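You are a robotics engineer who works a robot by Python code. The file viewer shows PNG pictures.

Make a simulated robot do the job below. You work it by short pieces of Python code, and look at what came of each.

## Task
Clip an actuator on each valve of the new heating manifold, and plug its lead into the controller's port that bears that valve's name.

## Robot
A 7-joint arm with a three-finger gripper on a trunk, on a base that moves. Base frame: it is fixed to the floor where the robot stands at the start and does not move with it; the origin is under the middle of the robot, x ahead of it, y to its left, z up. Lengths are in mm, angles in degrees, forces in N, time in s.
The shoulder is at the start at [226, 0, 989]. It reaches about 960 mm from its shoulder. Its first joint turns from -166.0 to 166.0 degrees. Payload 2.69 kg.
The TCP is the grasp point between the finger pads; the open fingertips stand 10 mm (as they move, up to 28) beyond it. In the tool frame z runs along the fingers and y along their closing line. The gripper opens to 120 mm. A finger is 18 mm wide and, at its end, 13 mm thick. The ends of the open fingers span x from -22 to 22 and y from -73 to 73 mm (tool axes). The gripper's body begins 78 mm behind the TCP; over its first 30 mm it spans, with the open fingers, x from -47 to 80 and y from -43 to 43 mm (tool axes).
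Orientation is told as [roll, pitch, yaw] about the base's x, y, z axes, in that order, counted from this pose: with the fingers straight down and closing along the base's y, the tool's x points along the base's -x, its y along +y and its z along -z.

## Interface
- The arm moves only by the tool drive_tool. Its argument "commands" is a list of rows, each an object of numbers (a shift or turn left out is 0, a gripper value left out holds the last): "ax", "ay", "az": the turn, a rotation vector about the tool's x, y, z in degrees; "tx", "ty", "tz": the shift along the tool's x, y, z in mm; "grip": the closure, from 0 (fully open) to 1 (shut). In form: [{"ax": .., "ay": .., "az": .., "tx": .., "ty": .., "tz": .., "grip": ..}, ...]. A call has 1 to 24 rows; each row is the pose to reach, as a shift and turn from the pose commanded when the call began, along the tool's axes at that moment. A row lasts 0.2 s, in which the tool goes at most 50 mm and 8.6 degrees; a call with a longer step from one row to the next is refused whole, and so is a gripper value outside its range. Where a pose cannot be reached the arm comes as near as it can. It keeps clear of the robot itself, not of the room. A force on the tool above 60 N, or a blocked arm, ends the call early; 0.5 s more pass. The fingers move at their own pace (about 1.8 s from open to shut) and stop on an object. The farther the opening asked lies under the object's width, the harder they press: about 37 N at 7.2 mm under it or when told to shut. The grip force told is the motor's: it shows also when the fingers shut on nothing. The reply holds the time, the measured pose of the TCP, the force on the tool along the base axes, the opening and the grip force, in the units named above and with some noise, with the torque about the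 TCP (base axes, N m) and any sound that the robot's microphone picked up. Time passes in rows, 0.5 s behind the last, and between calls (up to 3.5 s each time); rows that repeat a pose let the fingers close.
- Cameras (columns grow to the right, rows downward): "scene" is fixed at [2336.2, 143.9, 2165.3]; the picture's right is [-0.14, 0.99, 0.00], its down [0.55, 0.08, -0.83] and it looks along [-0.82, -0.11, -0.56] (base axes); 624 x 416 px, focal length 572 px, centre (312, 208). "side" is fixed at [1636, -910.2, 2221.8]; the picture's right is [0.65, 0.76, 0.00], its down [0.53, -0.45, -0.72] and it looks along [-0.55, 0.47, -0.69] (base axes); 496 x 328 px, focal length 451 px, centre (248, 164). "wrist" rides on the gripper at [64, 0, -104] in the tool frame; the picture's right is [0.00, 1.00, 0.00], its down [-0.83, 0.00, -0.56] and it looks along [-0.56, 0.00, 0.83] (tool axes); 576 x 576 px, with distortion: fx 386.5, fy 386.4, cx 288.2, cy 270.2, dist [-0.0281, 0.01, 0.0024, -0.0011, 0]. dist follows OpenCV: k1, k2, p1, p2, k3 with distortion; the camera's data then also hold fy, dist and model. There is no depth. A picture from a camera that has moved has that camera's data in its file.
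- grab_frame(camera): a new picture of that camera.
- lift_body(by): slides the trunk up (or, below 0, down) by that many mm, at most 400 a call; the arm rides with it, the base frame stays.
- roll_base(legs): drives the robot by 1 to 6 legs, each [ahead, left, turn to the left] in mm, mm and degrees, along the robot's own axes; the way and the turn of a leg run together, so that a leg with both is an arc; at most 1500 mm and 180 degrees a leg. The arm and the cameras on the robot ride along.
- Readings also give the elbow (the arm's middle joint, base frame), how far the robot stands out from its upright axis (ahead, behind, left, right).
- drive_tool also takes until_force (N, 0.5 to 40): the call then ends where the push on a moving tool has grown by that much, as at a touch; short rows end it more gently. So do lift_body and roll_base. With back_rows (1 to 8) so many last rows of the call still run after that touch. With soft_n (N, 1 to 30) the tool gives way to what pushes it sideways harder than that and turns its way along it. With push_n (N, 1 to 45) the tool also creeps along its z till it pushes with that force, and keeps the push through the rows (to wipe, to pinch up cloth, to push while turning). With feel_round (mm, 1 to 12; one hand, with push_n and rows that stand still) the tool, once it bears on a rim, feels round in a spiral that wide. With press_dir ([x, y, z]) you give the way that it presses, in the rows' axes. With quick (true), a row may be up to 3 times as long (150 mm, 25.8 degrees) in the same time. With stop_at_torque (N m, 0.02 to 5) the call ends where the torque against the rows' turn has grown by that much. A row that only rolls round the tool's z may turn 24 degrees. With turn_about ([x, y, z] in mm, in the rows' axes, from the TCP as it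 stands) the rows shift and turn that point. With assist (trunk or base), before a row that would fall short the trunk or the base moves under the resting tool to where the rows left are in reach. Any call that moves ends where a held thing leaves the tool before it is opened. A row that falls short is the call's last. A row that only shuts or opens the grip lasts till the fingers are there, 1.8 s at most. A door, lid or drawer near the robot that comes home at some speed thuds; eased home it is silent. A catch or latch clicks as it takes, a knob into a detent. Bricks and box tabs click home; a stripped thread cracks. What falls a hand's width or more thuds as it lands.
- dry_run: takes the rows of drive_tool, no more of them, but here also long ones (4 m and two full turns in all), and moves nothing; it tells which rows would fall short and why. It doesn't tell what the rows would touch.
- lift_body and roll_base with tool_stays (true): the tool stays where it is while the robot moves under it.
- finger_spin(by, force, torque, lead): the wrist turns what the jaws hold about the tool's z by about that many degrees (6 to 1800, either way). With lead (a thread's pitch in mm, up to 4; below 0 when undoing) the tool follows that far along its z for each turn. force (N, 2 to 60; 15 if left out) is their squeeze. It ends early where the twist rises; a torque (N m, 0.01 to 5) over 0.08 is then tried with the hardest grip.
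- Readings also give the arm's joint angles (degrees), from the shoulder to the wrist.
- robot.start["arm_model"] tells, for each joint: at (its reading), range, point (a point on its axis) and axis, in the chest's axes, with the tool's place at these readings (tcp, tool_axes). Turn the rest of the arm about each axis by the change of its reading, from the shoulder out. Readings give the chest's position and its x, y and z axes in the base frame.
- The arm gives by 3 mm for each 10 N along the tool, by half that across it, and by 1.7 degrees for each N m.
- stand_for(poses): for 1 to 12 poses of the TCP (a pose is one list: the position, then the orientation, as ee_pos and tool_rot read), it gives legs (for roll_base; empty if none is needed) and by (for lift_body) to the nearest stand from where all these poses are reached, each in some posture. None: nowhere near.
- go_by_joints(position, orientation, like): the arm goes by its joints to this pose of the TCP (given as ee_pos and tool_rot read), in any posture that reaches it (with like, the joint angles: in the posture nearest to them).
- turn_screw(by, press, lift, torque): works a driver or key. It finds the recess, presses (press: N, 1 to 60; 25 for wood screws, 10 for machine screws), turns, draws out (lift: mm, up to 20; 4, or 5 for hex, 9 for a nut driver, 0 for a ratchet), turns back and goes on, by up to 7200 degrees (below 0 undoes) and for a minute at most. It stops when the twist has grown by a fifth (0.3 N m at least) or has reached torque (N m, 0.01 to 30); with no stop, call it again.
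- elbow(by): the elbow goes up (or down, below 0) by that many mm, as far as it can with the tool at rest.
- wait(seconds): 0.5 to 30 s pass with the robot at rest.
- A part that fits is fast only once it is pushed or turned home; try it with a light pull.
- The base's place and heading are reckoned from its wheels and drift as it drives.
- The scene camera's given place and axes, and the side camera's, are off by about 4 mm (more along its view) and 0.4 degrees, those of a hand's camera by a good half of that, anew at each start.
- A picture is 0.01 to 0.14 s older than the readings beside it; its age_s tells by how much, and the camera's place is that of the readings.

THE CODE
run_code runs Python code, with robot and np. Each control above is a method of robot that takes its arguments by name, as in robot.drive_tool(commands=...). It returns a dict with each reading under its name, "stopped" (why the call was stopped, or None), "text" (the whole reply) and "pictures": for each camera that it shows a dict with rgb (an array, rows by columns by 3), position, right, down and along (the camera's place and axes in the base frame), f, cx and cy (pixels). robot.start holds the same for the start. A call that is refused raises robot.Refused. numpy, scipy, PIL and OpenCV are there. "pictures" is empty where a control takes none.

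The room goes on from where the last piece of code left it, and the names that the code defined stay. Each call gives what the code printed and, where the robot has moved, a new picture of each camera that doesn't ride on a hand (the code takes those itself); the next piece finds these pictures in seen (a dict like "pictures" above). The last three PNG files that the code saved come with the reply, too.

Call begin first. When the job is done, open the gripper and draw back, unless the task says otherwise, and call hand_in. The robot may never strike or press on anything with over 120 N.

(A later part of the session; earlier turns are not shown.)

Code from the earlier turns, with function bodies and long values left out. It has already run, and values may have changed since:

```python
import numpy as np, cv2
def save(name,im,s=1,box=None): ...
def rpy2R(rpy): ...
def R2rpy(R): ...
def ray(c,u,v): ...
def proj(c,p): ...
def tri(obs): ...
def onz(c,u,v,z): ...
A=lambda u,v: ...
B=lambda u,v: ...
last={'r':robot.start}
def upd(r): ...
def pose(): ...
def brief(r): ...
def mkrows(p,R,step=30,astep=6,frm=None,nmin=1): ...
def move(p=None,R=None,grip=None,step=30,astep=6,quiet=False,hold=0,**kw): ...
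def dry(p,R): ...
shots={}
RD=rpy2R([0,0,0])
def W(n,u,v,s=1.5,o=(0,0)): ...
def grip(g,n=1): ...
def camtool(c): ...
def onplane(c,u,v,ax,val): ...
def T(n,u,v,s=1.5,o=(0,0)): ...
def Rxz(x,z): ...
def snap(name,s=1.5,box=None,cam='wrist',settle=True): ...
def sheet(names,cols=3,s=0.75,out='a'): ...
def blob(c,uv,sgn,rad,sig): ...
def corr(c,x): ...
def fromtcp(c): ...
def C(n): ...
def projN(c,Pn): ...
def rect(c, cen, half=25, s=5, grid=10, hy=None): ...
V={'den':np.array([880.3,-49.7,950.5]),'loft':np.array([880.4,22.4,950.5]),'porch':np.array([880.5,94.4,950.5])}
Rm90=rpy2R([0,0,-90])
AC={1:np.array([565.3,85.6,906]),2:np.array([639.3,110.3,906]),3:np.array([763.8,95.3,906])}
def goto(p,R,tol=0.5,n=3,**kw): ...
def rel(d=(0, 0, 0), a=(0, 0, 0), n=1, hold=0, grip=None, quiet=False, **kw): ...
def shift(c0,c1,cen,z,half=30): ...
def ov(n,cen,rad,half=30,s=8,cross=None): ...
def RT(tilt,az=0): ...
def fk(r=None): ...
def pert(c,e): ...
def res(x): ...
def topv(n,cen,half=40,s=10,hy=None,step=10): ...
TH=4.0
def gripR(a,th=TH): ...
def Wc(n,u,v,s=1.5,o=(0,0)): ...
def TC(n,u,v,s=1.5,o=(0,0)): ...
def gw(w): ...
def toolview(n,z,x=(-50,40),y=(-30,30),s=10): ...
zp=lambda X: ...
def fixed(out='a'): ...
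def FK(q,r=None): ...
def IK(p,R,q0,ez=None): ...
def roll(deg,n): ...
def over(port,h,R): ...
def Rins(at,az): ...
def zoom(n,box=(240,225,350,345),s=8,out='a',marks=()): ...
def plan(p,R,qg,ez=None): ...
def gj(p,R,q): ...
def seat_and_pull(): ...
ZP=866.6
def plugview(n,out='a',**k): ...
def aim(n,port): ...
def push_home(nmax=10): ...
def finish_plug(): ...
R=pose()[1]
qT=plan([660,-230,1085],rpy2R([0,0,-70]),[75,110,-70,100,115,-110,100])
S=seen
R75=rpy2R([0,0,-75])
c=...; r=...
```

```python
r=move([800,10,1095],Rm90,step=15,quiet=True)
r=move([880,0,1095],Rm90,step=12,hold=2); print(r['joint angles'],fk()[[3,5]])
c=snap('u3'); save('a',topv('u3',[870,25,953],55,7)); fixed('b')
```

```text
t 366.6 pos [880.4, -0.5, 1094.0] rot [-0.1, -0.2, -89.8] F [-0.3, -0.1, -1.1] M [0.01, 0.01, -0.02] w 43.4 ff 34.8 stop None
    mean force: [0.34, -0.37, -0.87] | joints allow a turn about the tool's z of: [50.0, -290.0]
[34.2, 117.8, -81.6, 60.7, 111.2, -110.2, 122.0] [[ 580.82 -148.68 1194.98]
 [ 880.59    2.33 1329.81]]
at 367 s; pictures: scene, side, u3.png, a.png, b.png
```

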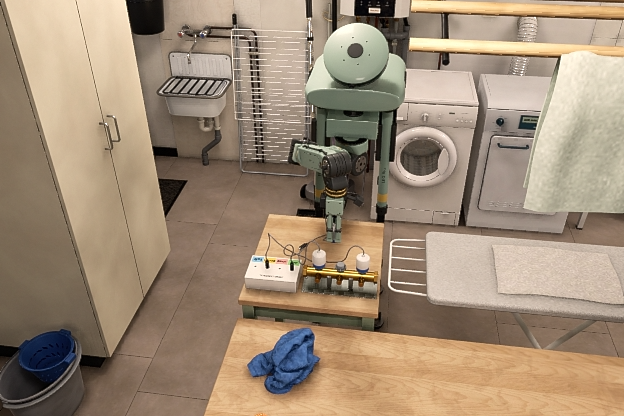

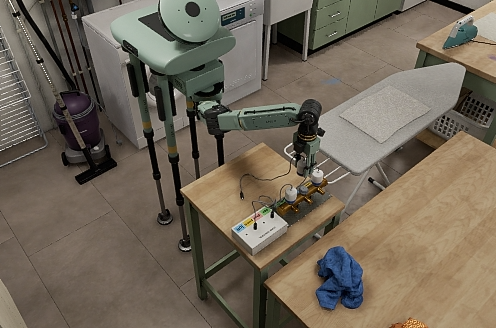

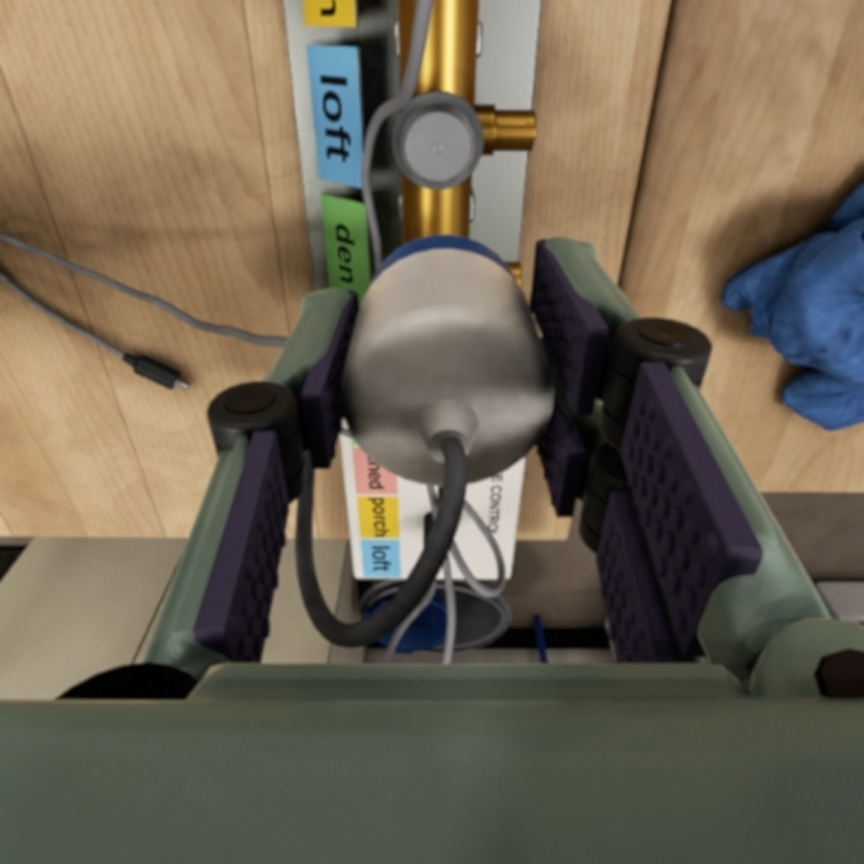

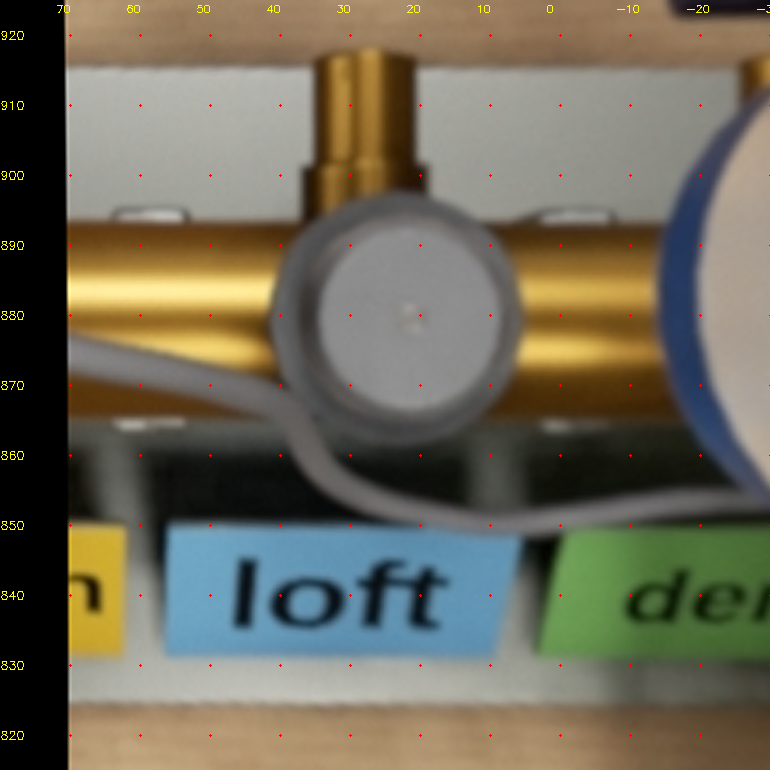

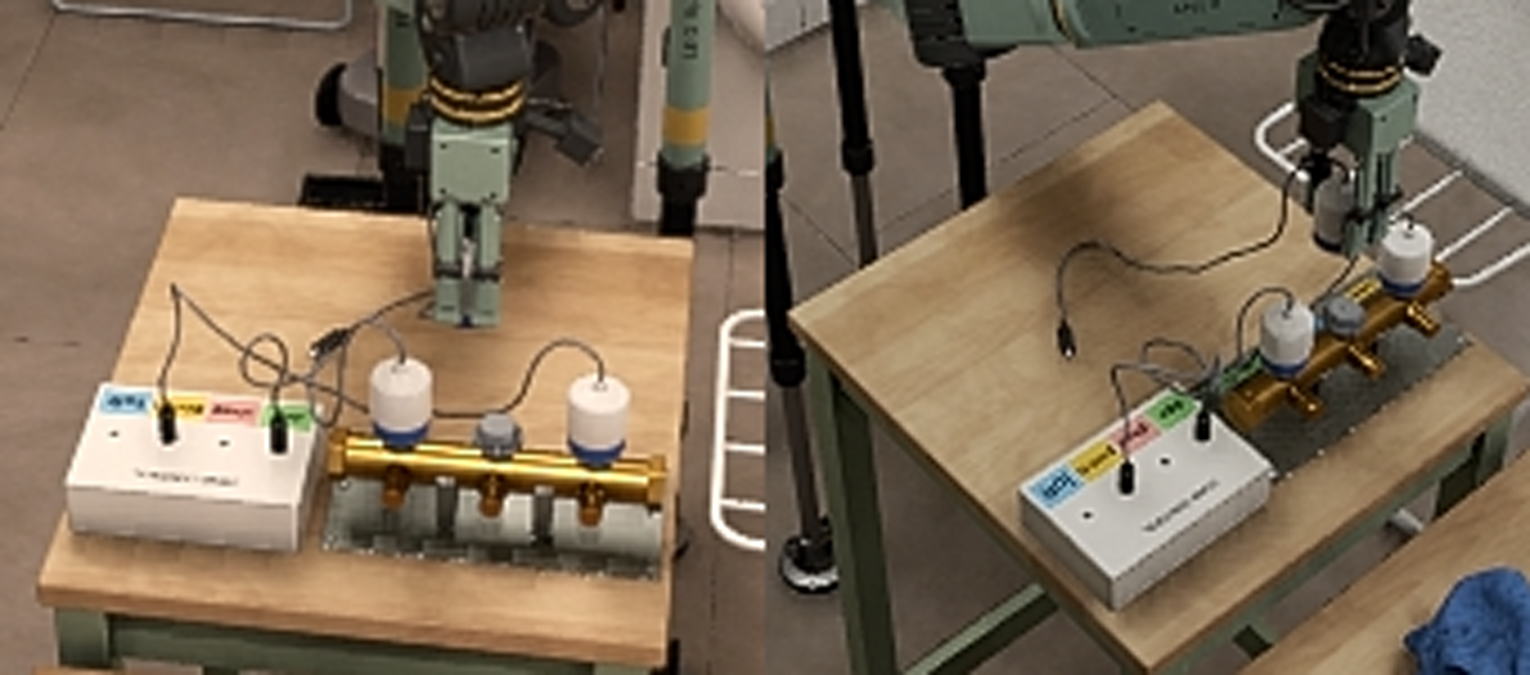

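```python
pa=np.array([(864,160),(820,185),(780,192),(720,191),(670,197),(635,220),(620,260),(618,285)],float)
pb=np.array([(425,0),(418,40),(412,70),(405,98),(380,115),(368,160),(370,220),(378,270)],float)
dense=np.vstack([np.linspace(pa[i],pa[i+1],15) for i in range(len(pa)-1)])
for q in pb:
    res_=[tri([Wc('u3',*q),Wc('u2',*d)]) for d in dense]
    i=np.argmin([r_[1].sum() for r_ in res_]); print(q,dense[i],res_[i][0],res_[i][1],np.linalg.norm(res_[i][0][:2]-V['loft'][:2]))
```

```text
[425.   0.] [864. 160.] [ 874.42   64.08 1028.89] [4.64 4.64] 42.111031926451034
[418.  40.] [864. 160.] [ 873.81   59.78 1027.97] [0.32 0.32] 37.95790000275629
[412.  70.] [829.43 179.64] [ 872.02   52.96 1020.34] [0.08 0.08] 31.684300671939383
[405.  98.] [758.57 191.64] [868.82  43.33 994.06] [0.06 0.06] 23.91909626464965
[380. 115.] [680.71 195.71] [858.04  34.23 963.15] [0.09 0.09] 25.294306243200058
[368. 160.] [630.71 231.43] [850.31  13.96 940.54] [0.07 0.07] 31.251435679370086
[370. 220.] [618. 285.] [849.78 -11.15 938.72] [0.72 0.72] 45.42386200465891
[378. 270.] [618. 285.] [852.59 -25.1  933.34] [11.58 11.58] 55.04379314742104
at 367 s; pictures: none, as the robot has not moved
```

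```python
rel((-0.6+5,23.0-3,0),n=3,hold=1)
r=rel((0,0,-88),n=18,hold=1,until_force=4)
r=rel((-5,3,0),n=3,hold=2)
c=snap('u4'); fixed('b')
```

```text
t 368.3 pos [887.4, 19.6, 1094.0] rot [-0.1, -0.1, -89.9] F [1.0, -0.1, -1.2] M [0.02, -0.01, 0.02] w 43.4 ff 35.5 stop None
    joints allow a turn about the tool's z of: [50.0, -290.0]
t 372.3 pos [887.3, 20.5, 1006.3] rot [-0.1, 0.2, -89.8] F [-0.5, -0.7, -1.8] M [0.01, -0.01, 0.01] w 43.4 ff 34.9 stop None
    joints allow a turn about the tool's z of: [50.0, -300.0]
t 373.4 pos [881.2, 23.5, 1007.5] rot [-0.1, 0.2, -89.8] F [0.0, 0.0, -0.8] M [0.02, -0.01, 0.02] w 43.4 ff 34.4 stop None
    mean force: [0.03, -0.22, -1.18] | joints allow a turn about the tool's z of: [40.0, -300.0]
at 374 s; pictures: scene, side, u4.png, b.png
```

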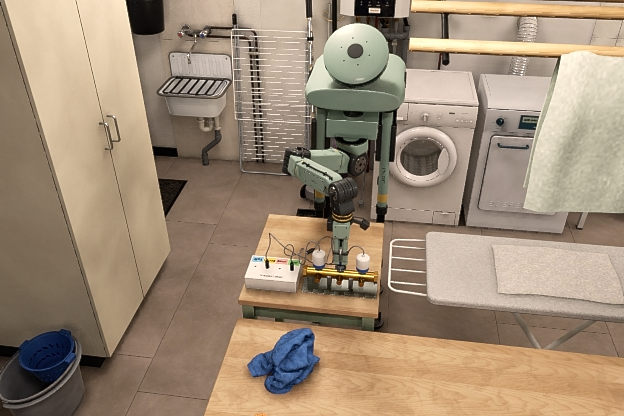

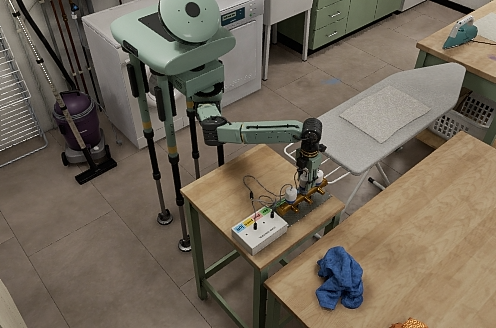

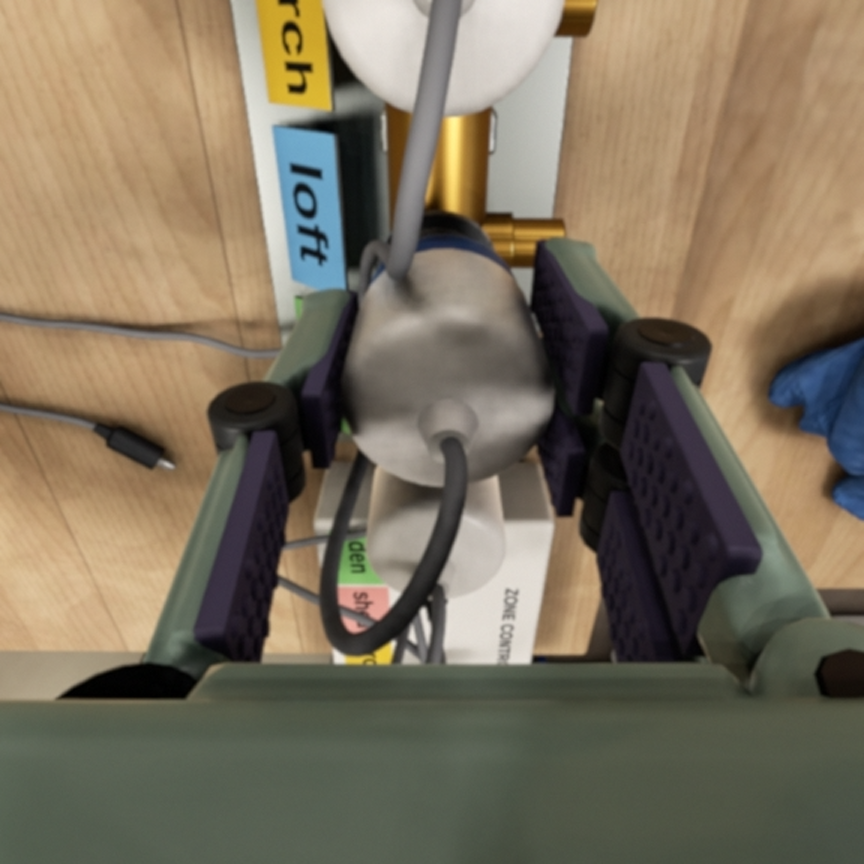

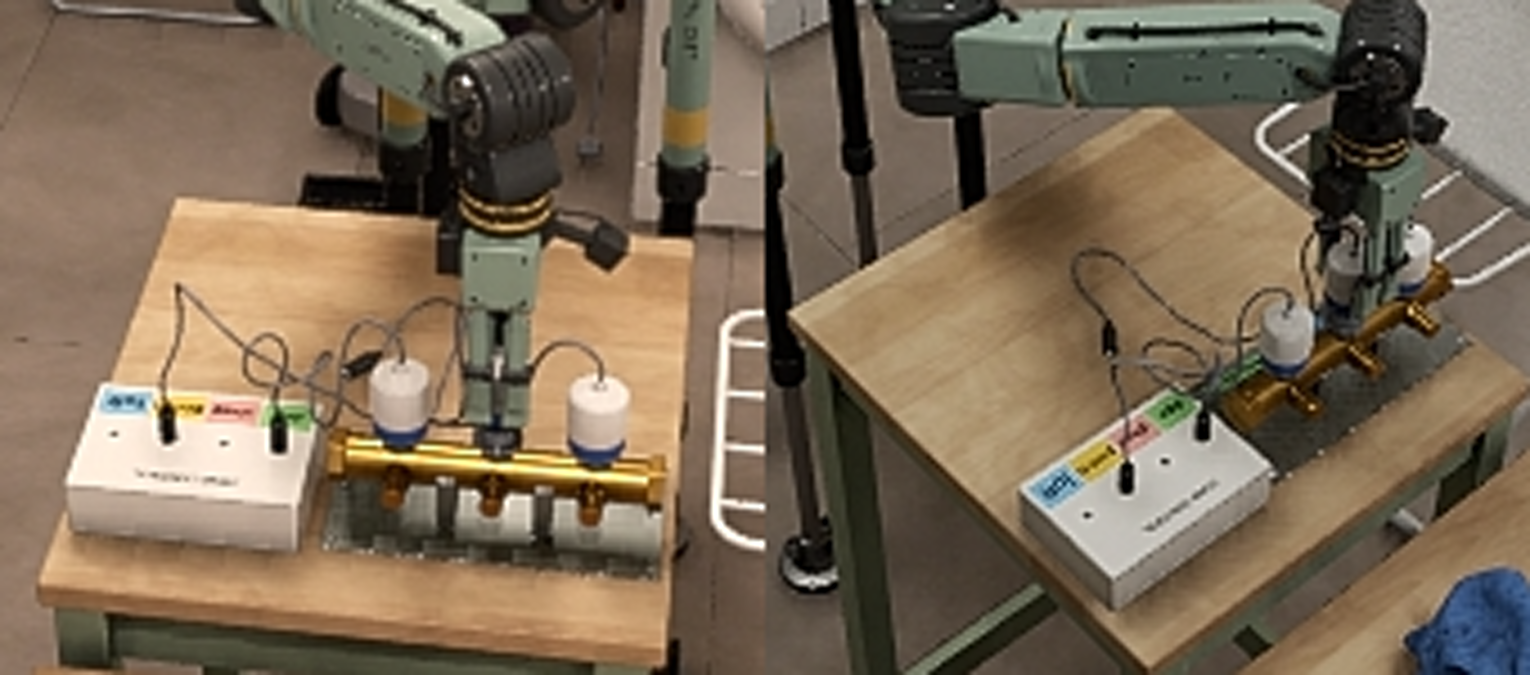

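```python
print(c['tcp'],R2rpy(c['R']))
for n in ['n4','r2','u4']:
    l,r_={'n4':((391,150),(490,150)),'r2':((392,215),(487,215)),'u4':((389,150),(489,150))}[n]
    if n=='n4': l,r_=(393,215),(487,215)
    print(n,(onz(*Wc(n,*l),912)+onz(*Wc(n,*r_),912))/2,shots[n]['tcp'])
save('a',np.hstack([ov('u4',np.r_[V['porch'][:2],990],21.25,30,9),ov('u4',np.r_[V['loft'][:2],938],[18.5],30,9)]))
```

```text
[ 881.2   23.6 1007.4] [ -0.2   0.2 -89.8]
n4 [881.06 -11.69 912.  ] [ 880.2  -18.6 1012.7]
r2 [881.14  61.46 912.  ] [ 880.5   54.6 1012.9]
u4 [880.29  53.34 912.  ] [ 881.2   23.6 1007.4]
at 374 s; pictures: a.png
```

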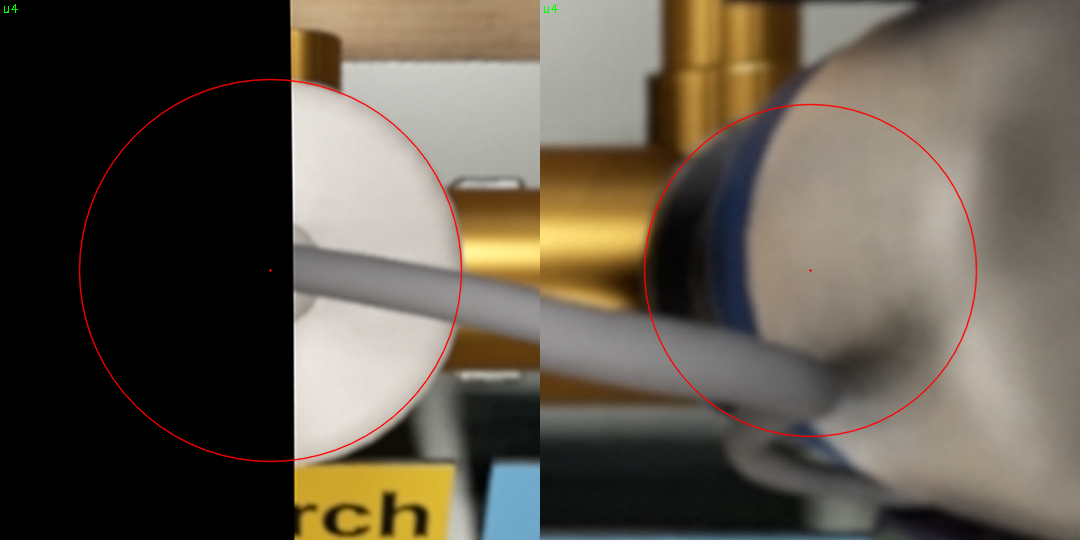

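```python
rel((-1.3,0,-6),n=3,hold=1)
r=rel((0,0,-30),n=20,until_force=6)
c=snap('u5'); brief(last['r'])
```

```text
t 374.8 pos [880.4, 23.9, 1000.2] rot [-0.1, 0.2, -89.8] F [-0.6, 0.4, -1.5] M [0.0, 0.03, -0.02] w 43.4 ff 35.4 stop None
    joints allow a turn about the tool's z of: [40.0, -300.0]
t 378.7 pos [879.7, 24.4, 982.3] rot [-0.1, 0.2, -89.8] F [-0.5, 0.9, 0.0] M [-0.04, -0.07, 0.01] w 43.4 ff 34.6 stop stopped in row 17: the force on the tool changed by as much as was asked; the commanded pose now lies on the row's line, as far along as the tool got
    joints allow a turn about the tool's z of: [40.0, -300.0] | heard: snap | stopped in row 17: the force on the tool changed by as much as was asked; the commanded pose now lies on the row's line, as far along as the tool got
t 379.2 pos [879.7, 24.4, 982.3] rot [-0.1, 0.2, -89.8] F [-0.1, 0.9, 0.3] M [-0.02, -0.05, -0.01] w 43.4 ff 35.3 stop None
    mean force: [-0.39, 0.4, -0.21]
at 379 s; pictures: scene, side, u5.png
```

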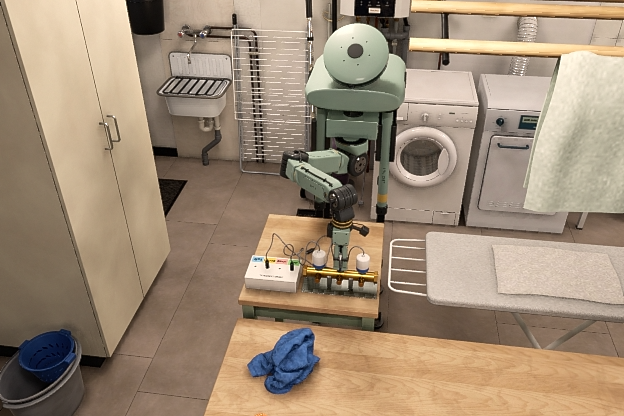

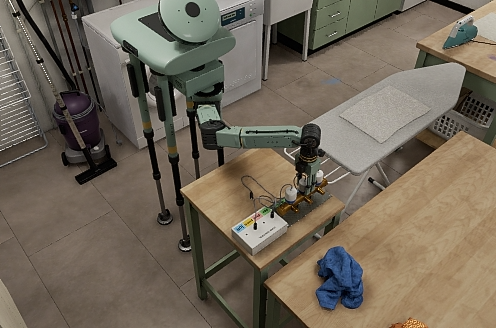

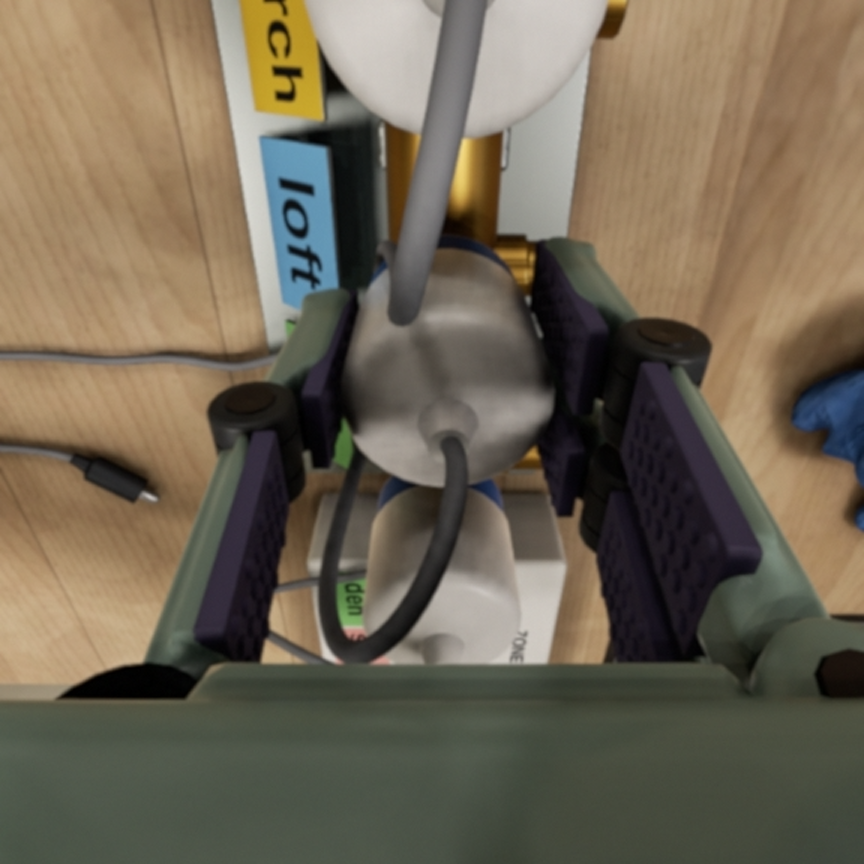

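```python
seat_and_pull()
grip(gw(56),3)
r=rel((0,0,105),n=12,hold=1,until_force=4)
r=move([760,-10,1090],rpy2R([0,0,-40]),step=20,quiet=True)
r=move([670,-70,1060],RD,grip=gw(90)); print(r['joint angles'])
snap('u6'); fixed()
```

```text
t 382.3 pos [879.7, 24.4, 982.3] rot [-0.1, 0.2, -89.8] F [-3.2, -0.8, 0.8] M [-0.02, -0.04, 0.0] w 43.4 ff 34.9 stop stopped in row 12: the force on the tool changed by as much as was asked; the commanded pose now lies on the row's line, as far along as the tool got
    joints allow a turn about the tool's z of: [40.0, -300.0] | stopped in row 12: the force on the tool changed by as much as was asked; the commanded pose now lies on the row's line, as far along as the tool got
[879.7, 24.4, 982.3] [-1.27, -0.01, -0.34] None False
[879.7, 24.4, 982.3] [-0.9, 0.04, -2.64] None False
[879.7, 24.4, 982.3] [-2.51, -0.28, -7.75] None False
t 386.4 pos [879.7, 24.4, 982.3] rot [-0.1, 0.2, -89.8] F [-1.5, -0.3, -3.0] M [0.05, -0.04, 0.0] w 43.4 ff 35.0 stop None
    mean force: [-1.21, -0.1, -3.09] | joints allow a turn about the tool's z of: [40.0, -300.0]
t 387.6 pos [879.9, 24.4, 982.5] rot [-0.1, 0.2, -89.8] F [-0.3, 0.4, 0.5] M [0.01, -0.02, 0.0] w 56.1 ff 0.1 stop None
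    mean force: [-0.12, 0.03, -0.69] | joints allow a turn about the tool's z of: [40.0, -300.0]
t 392.2 pos [880.4, 23.0, 1085.3] rot [-0.1, 0.2, -89.8] F [0.7, -0.1, -0.2] M [-0.01, 0.02, 0.03] w 56.1 ff 0.0 stop None
    joints allow a turn about the tool's z of: [50.0, -300.0]
t 396.2 pos [668.9, -69.3, 1059.4] rot [-0.3, 0.1, 0.1] F [0.7, -0.1, 0.1] M [-0.03, 0.0, 0.02] w 89.6 ff 0.0 stop None
    joints allow a turn about the tool's z of: [30.0, -220.0]
[71.4, 109.1, -58.6, 111.3, 120.9, -110.1, 50.7]
at 397 s; pictures: scene, side, u6.png, a.png
```

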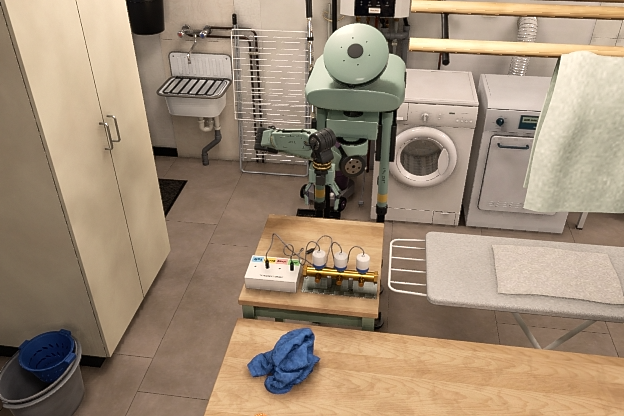

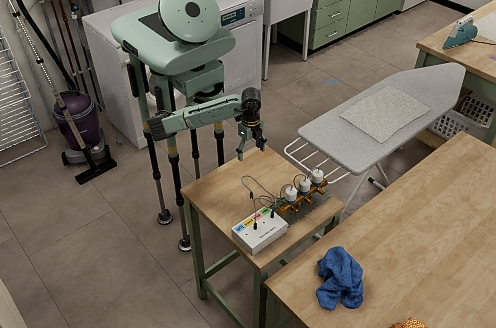

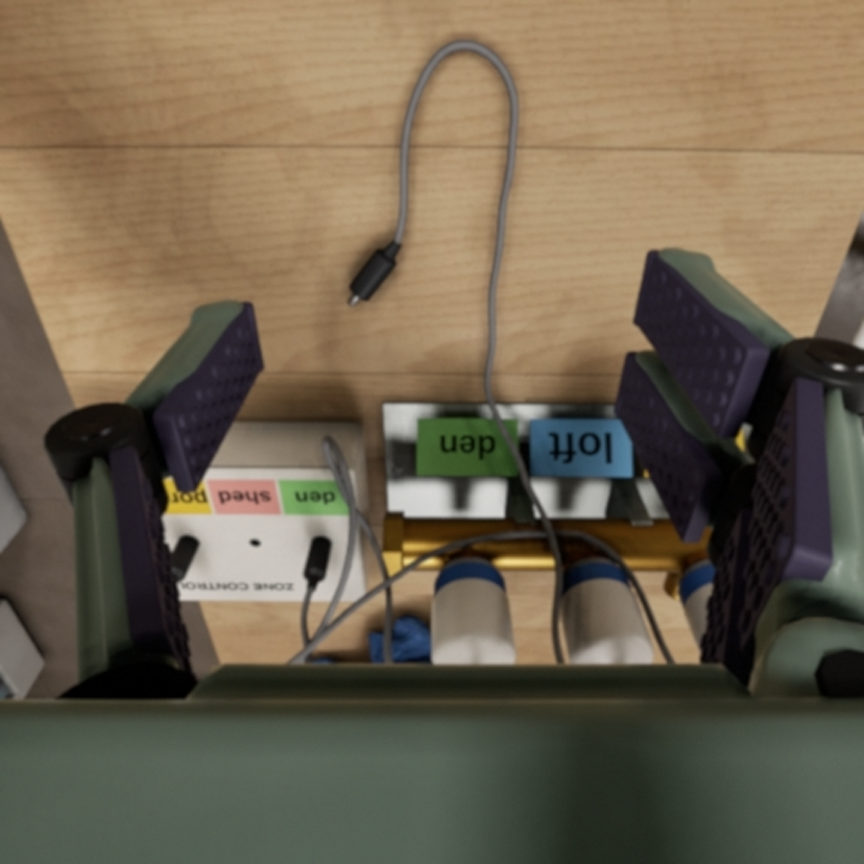

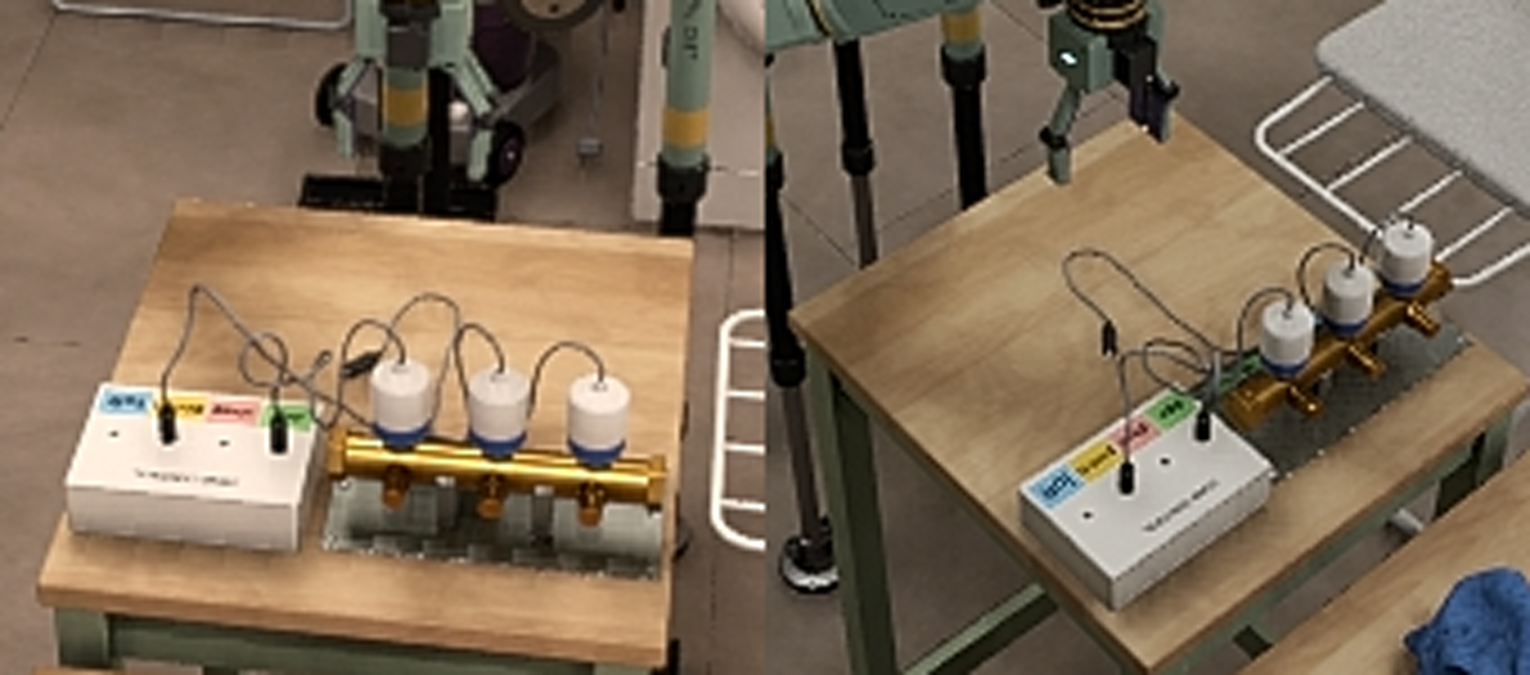

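```python
tip=onz(*Wc('u6',350,305),ZP); rear=onz(*Wc('u6',398,243),ZP); print(tip,rear,np.linalg.norm(tip-rear))
a=(tip-rear)/np.linalg.norm(tip-rear); print(np.degrees(np.arctan2(a[1],a[0])))
Rg=gripR(a); tg=tip-a*33.5-Rg[:,2]*24
r=move(np.r_[tg[:2],1030],Rg,grip=gw(26),quiet=True)
r=move(np.r_[tg[:2],925],Rg,step=20,hold=2); print(r['joint angles'],fk()[[3,5]])
c=snap('u7'); plugview('u7');
```

```text
[ 737.37 -118.42  866.6 ] [702.05 -90.57 866.6 ] 44.97711905587321
-38.25096618326471
t 400.3 pos [708.4, -97.7, 928.1] rot [0.4, -4.1, -38.1] F [-0.2, 1.2, -0.8] M [-0.02, 0.0, 0.02] w 26.0 ff 0.0 stop None
    mean force: [-0.04, -0.14, -0.63] | joints allow a turn about the tool's z of: [70.0, -260.0]
[75.2, 106.4, -77.1, 118.6, 106.6, -92.2, 83.6] [[ 421.41 -321.98 1130.04]
 [ 695.35  -87.86 1161.49]]
z0 61.84471874622596 slope -0.06817482206863995
at 401 s; pictures: scene, side, u7.png, a.png
```

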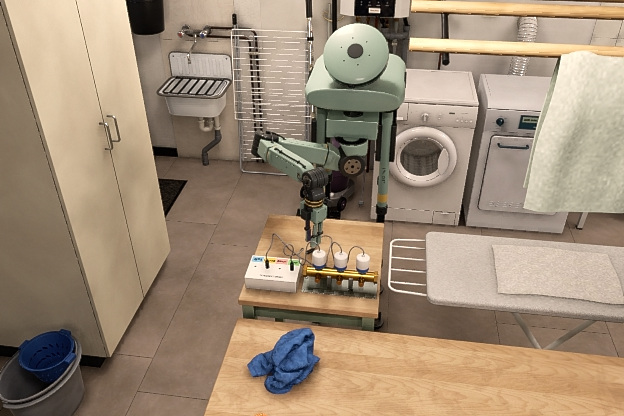

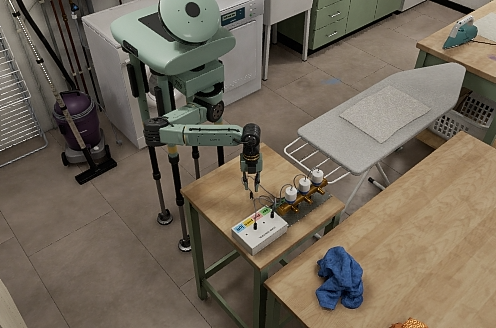

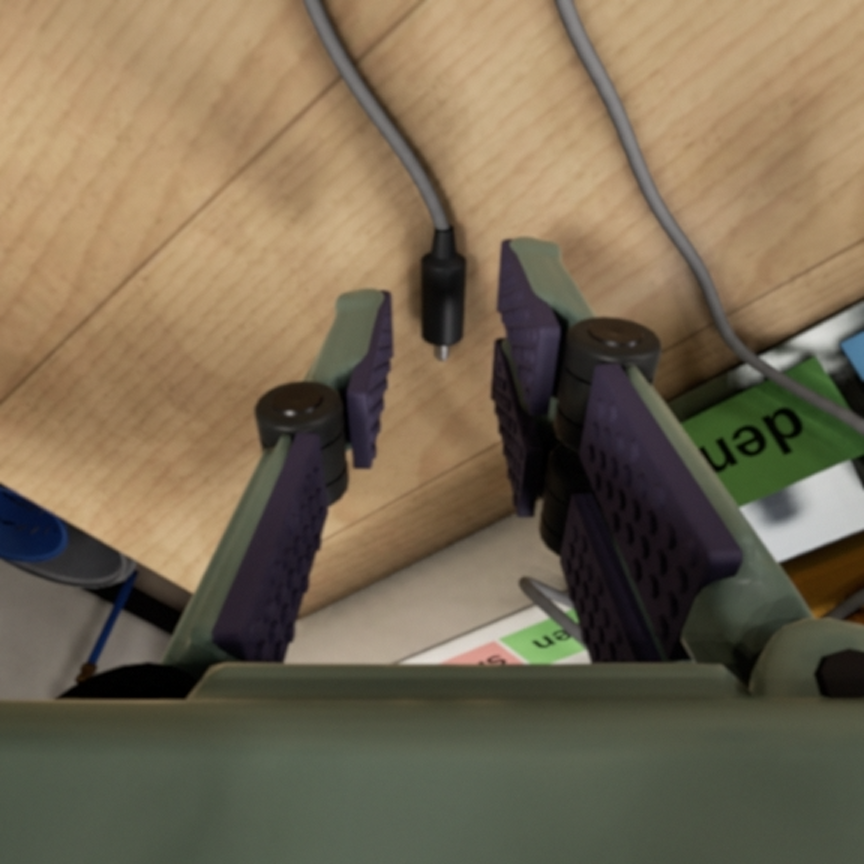

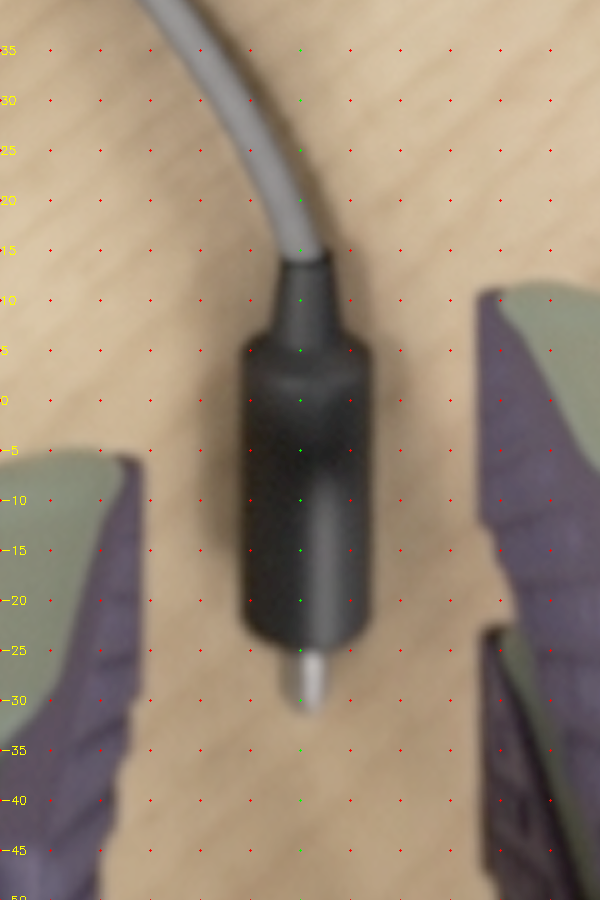

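```python
R=pose()[1]
rel(R[:,1]*0.5+[0,0,-28],n=4,hold=1)
r=rel((0,0,-14),n=14,until_force=2.5)
rel((0,0,0.3),n=1,hold=1,grip=gw(20))
c=snap('u8',0); save('a',toolview('u8',zp))
```

```text
t 402.1 pos [709.1, -97.9, 899.8] rot [0.4, -3.9, -38.1] F [-0.5, 0.4, 0.0] M [0.01, -0.02, 0.03] w 26.0 ff 0.1 stop None
    joints allow a turn about the tool's z of: [90.0, -260.0]
t 405.0 pos [710.6, -97.2, 890.8] rot [0.4, -3.9, -38.1] F [-0.6, 0.2, 0.6] M [-0.02, 0.0, 0.02] w 26.0 ff 0.0 stop stopped in row 12: the force on the tool changed by as much as was asked; the commanded pose now lies on the row's line, as far along as the tool got
    joints allow a turn about the tool's z of: [90.0, -260.0] | stopped in row 12: the force on the tool changed by as much as was asked; the commanded pose now lies on the row's line, as far along as the tool got
t 405.8 pos [710.6, -97.1, 890.8] rot [0.4, -3.9, -38.1] F [-0.3, 0.2, 0.6] M [-0.02, -0.03, 0.0] w 20.1 ff 0.1 stop None
    joints allow a turn about the tool's z of: [90.0, -260.0]
at 406 s; pictures: scene, side, a.png
```

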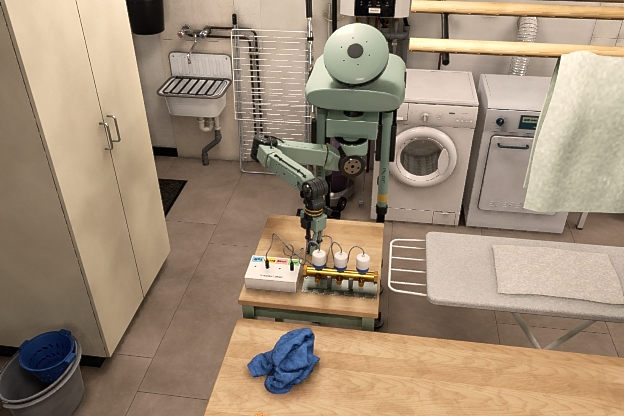

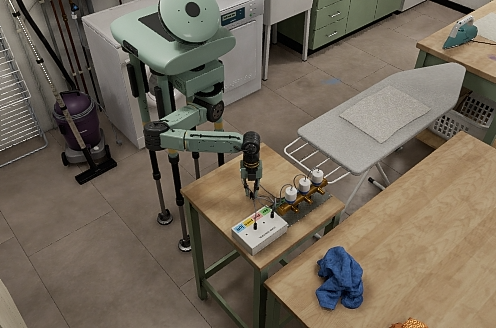

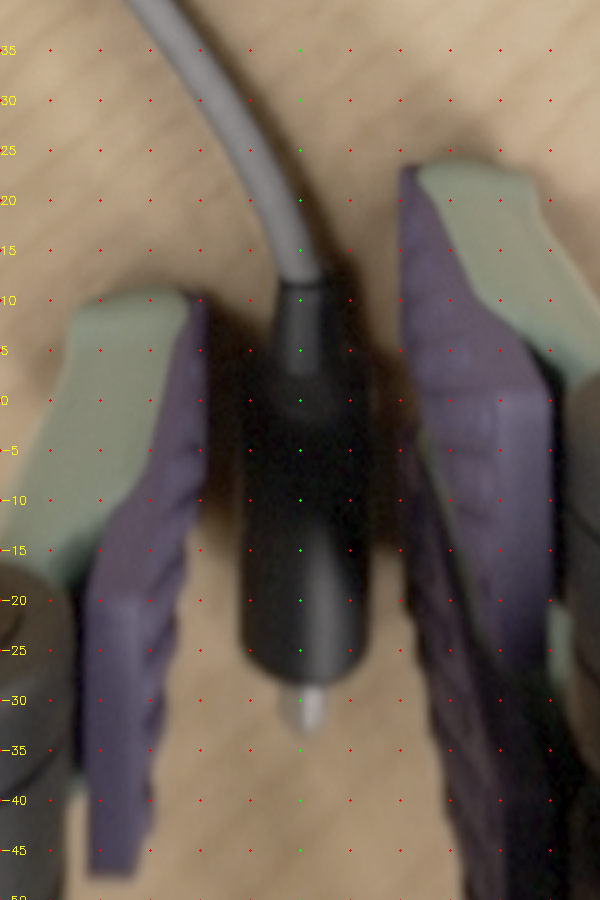

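```python
rel(-a*1.2,n=1,hold=1,quiet=True)
grip(gw(15),2); grip(1.0,3)
rel((0,0,30),n=4,hold=1)
snap('u9',0)
save('b',np.hstack([toolview('r7',zp),toolview('u9',zp)]))
move([690,-130,980],Rg,step=20,quiet=True)
r=move([680,-190,1040],Rm90,astep=5,step=15,quiet=True)
r=move([680,-245,1075],Rm90,step=15,hold=2); print(r['joint angles'],fk()[[3,5]])
snap('u10'); fixed()
```

```text
t 407.6 pos [709.5, -96.9, 889.3] rot [0.4, -3.9, -38.1] F [0.0, -0.3, 0.1] M [-0.01, -0.03, 0.0] w 15.1 ff 0.1 stop None
    mean force: [-0.19, -0.03, 0.0] | joints allow a turn about the tool's z of: [90.0, -260.0]
t 408.8 pos [709.5, -96.9, 889.2] rot [0.4, -3.9, -38.1] F [-0.1, 1.3, -0.4] M [0.02, 0.01, -0.01] w 14.1 ff 37.1 stop None
    mean force: [-0.09, -0.09, 0.0] | joints allow a turn about the tool's z of: [90.0, -260.0]
t 410.0 pos [708.8, -96.8, 920.5] rot [0.4, -3.9, -38.1] F [-0.6, 0.2, 0.1] M [0.0, 0.04, 0.04] w 14.1 ff 37.2 stop None
    joints allow a turn about the tool's z of: [80.0, -260.0]
t 416.0 pos [682.4, -246.9, 1075.0] rot [-0.1, 0.1, -90.0] F [0.3, 0.4, -1.3] M [0.0, 0.01, -0.03] w 14.1 ff 37.2 stop None
    mean force: [0.02, -0.42, 0.2] | joints allow a turn about the tool's z of: [0.0, -280.0]
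[85.7, 112.4, -65.6, 95.0, 116.2, -110.4, 108.9] [[ 356.82 -322.83 1172.26]
 [ 681.34 -245.06 1311.82]]
at 417 s; pictures: scene, side, b.png, u10.png, a.png
```

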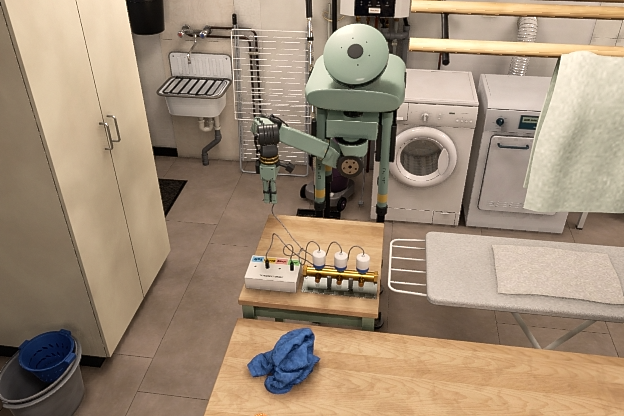

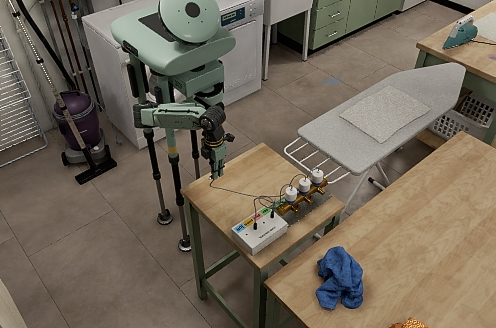

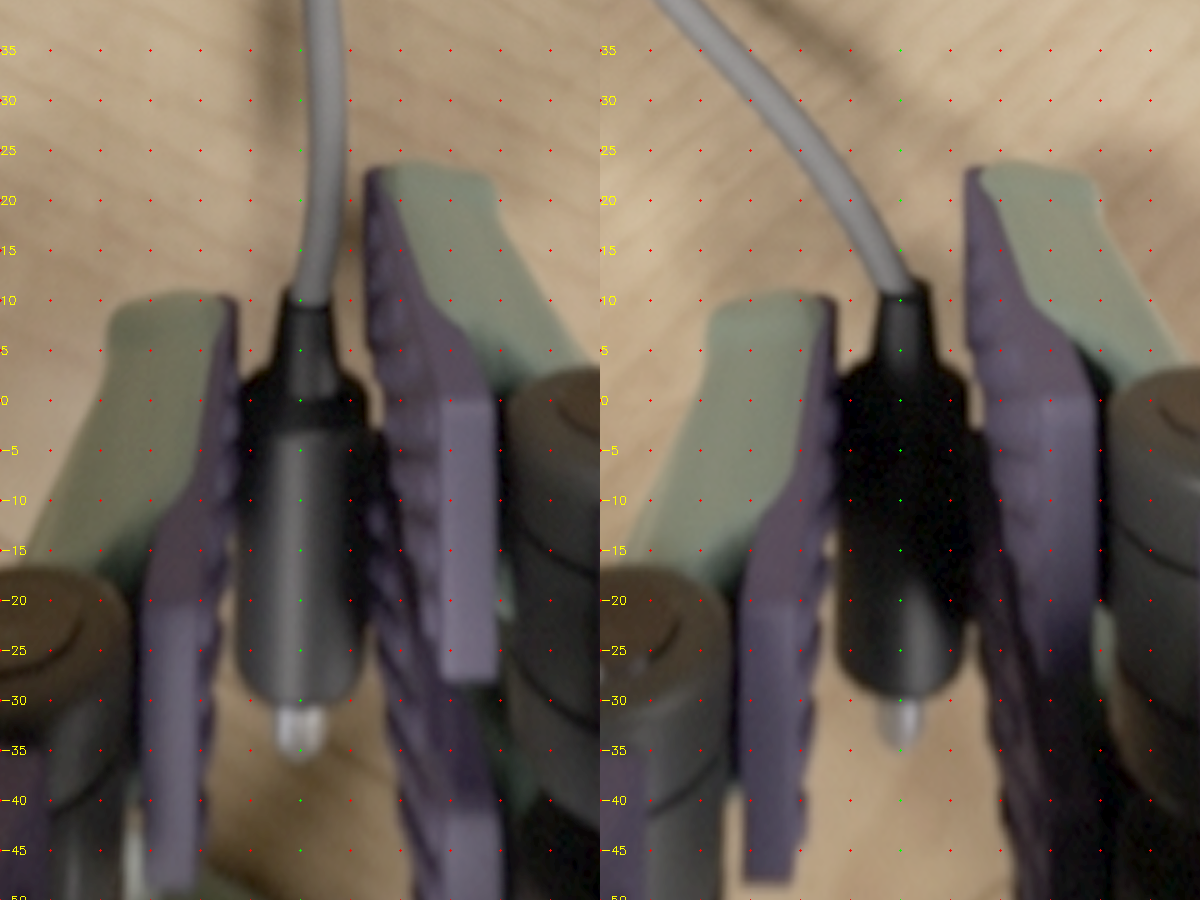

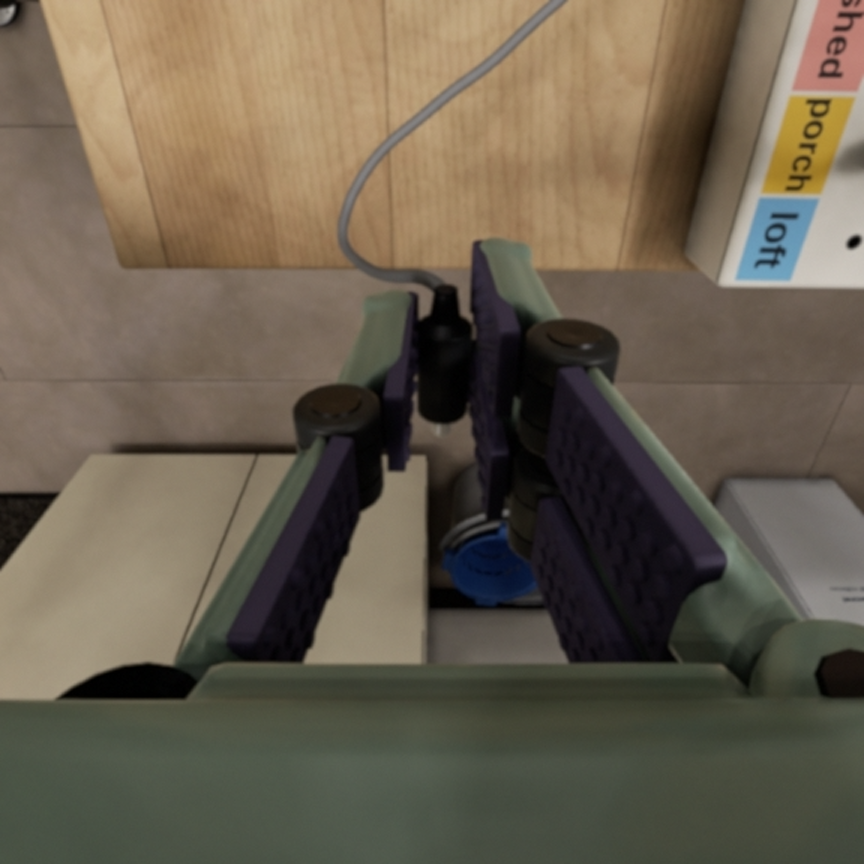

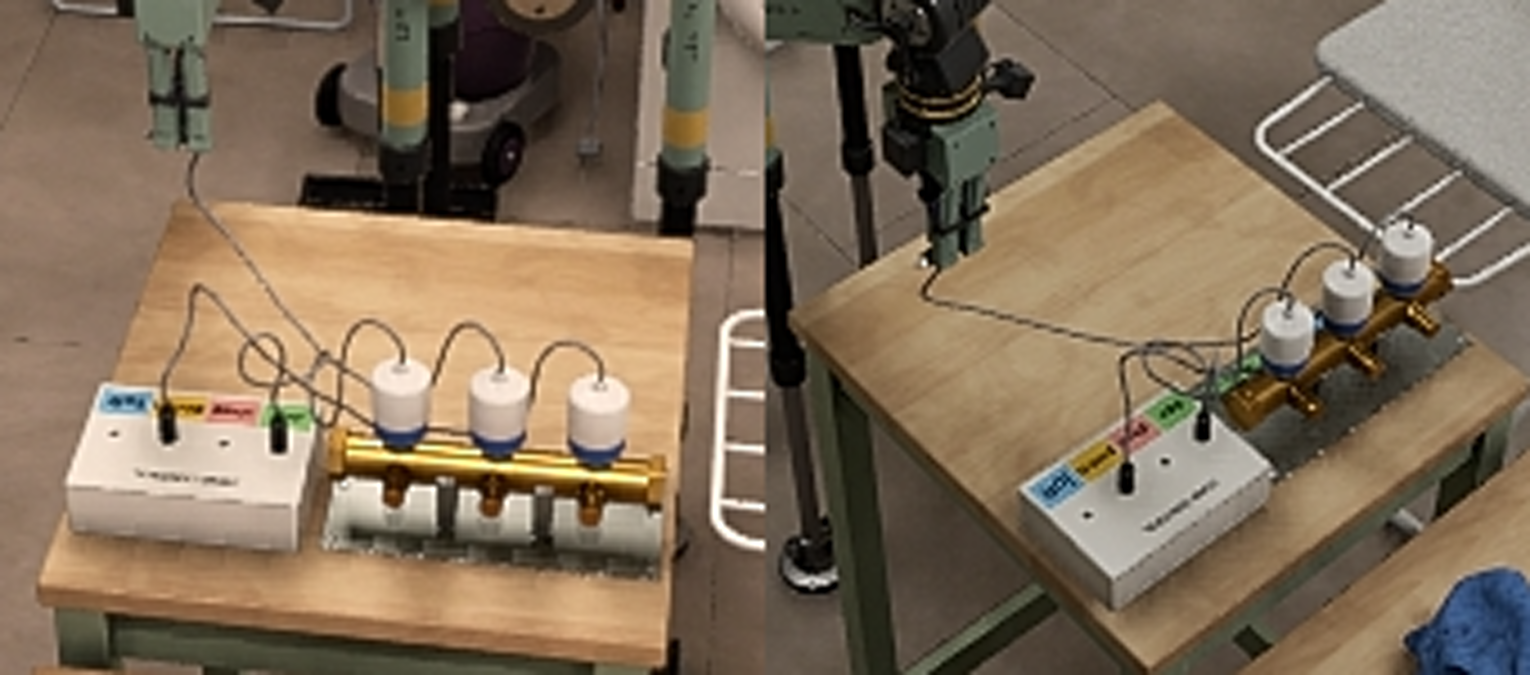

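```python
tipT=np.array([-35.3,0.0,26.0]); aT=np.array([-1,-0.008,np.tan(np.radians(TH))])
Ri=Rins(aT,2)
pT=np.array([765,-295,1055.])
qT=plan(pT,Ri,[110,105,-95,128,145,15,135],1140)
for h in (30,-10): print(*IK(over('loft',h,Ri),Ri,qT,1120))
```

```text
[117.34 109.32 -91.24 127.   139.67  10.21 145.65] 0.0 [ 175.43 -317.1  1139.98]
   0.0 tcp [ 681. -245. 1076.] elbow [ 357. -323. 1172.] wrist [ 681. -245. 1312.] z [-0.  0. -1.]
   0.17 tcp [ 717. -228. 1043.] elbow [ 328. -329. 1167.] wrist [ 667. -261. 1271.] z [ 0.21  0.14 -0.97]
   0.33 tcp [ 748. -215. 1025.] elbow [ 298. -332. 1162.] wrist [ 649. -276. 1229.] z [ 0.42  0.26 -0.87]
   0.5 tcp [ 771. -212. 1020.] elbow [ 267. -333. 1156.] wrist [ 625. -289. 1188.] z [ 0.62  0.33 -0.71]
   0.67 tcp [ 785. -223. 1027.] elbow [ 237. -331. 1151.] wrist [ 597. -299. 1147.] z [ 0.8   0.32 -0.51]
   0.83 tcp [ 784. -251. 1041.] elbow [ 206. -325. 1146.] wrist [ 565. -304. 1108.] z [ 0.93  0.22 -0.29]
   1.0 tcp [ 765. -295. 1055.] elbow [ 175. -317. 1140.] wrist [ 530. -303. 1071.] z [ 1.    0.03 -0.07]
[  97.28  107.33 -105.2   119.22  142.6    23.28  139.01] 4.360946451291509e-05 [ 290.11 -346.89 1120.  ]
[  94.04  108.02 -112.78  118.35  133.38   29.05  147.35] 7.399997650746108e-05 [ 308.24 -346.95 1119.99]
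at 417 s; pictures: none, as the robot has not moved
```

```python
gj(pT,Ri,qT)
snap('u11'); fixed()
```

```text
Traceback (most recent call last):
  File "code77", line 2, in <module>
    gj(pT,Ri,qT)
    ~~^^^^^^^^^^
  File "code48", line 11, in gj
    r=upd(robot.go_by_joints(position=[float(v) for v in p],orientation=R2rpy(R).tolist(),like=[float(v) for v in q])); brief(r); print(r['joint angles'],fk()[[3,5]]); return r
          ~~~~~~~~~~~~~~~~~~^^^^^^^^^^^^^^^^^^^^^^^^^^^^^^^^^^^^^^^^^^^^^^^^^^^^^^^^^^^^^^^^^^^^^^^^^^^^^^^^^^^^^^^^^
Refused: it found no way there; nothing moved
at 417 s; pictures: scene, side
```

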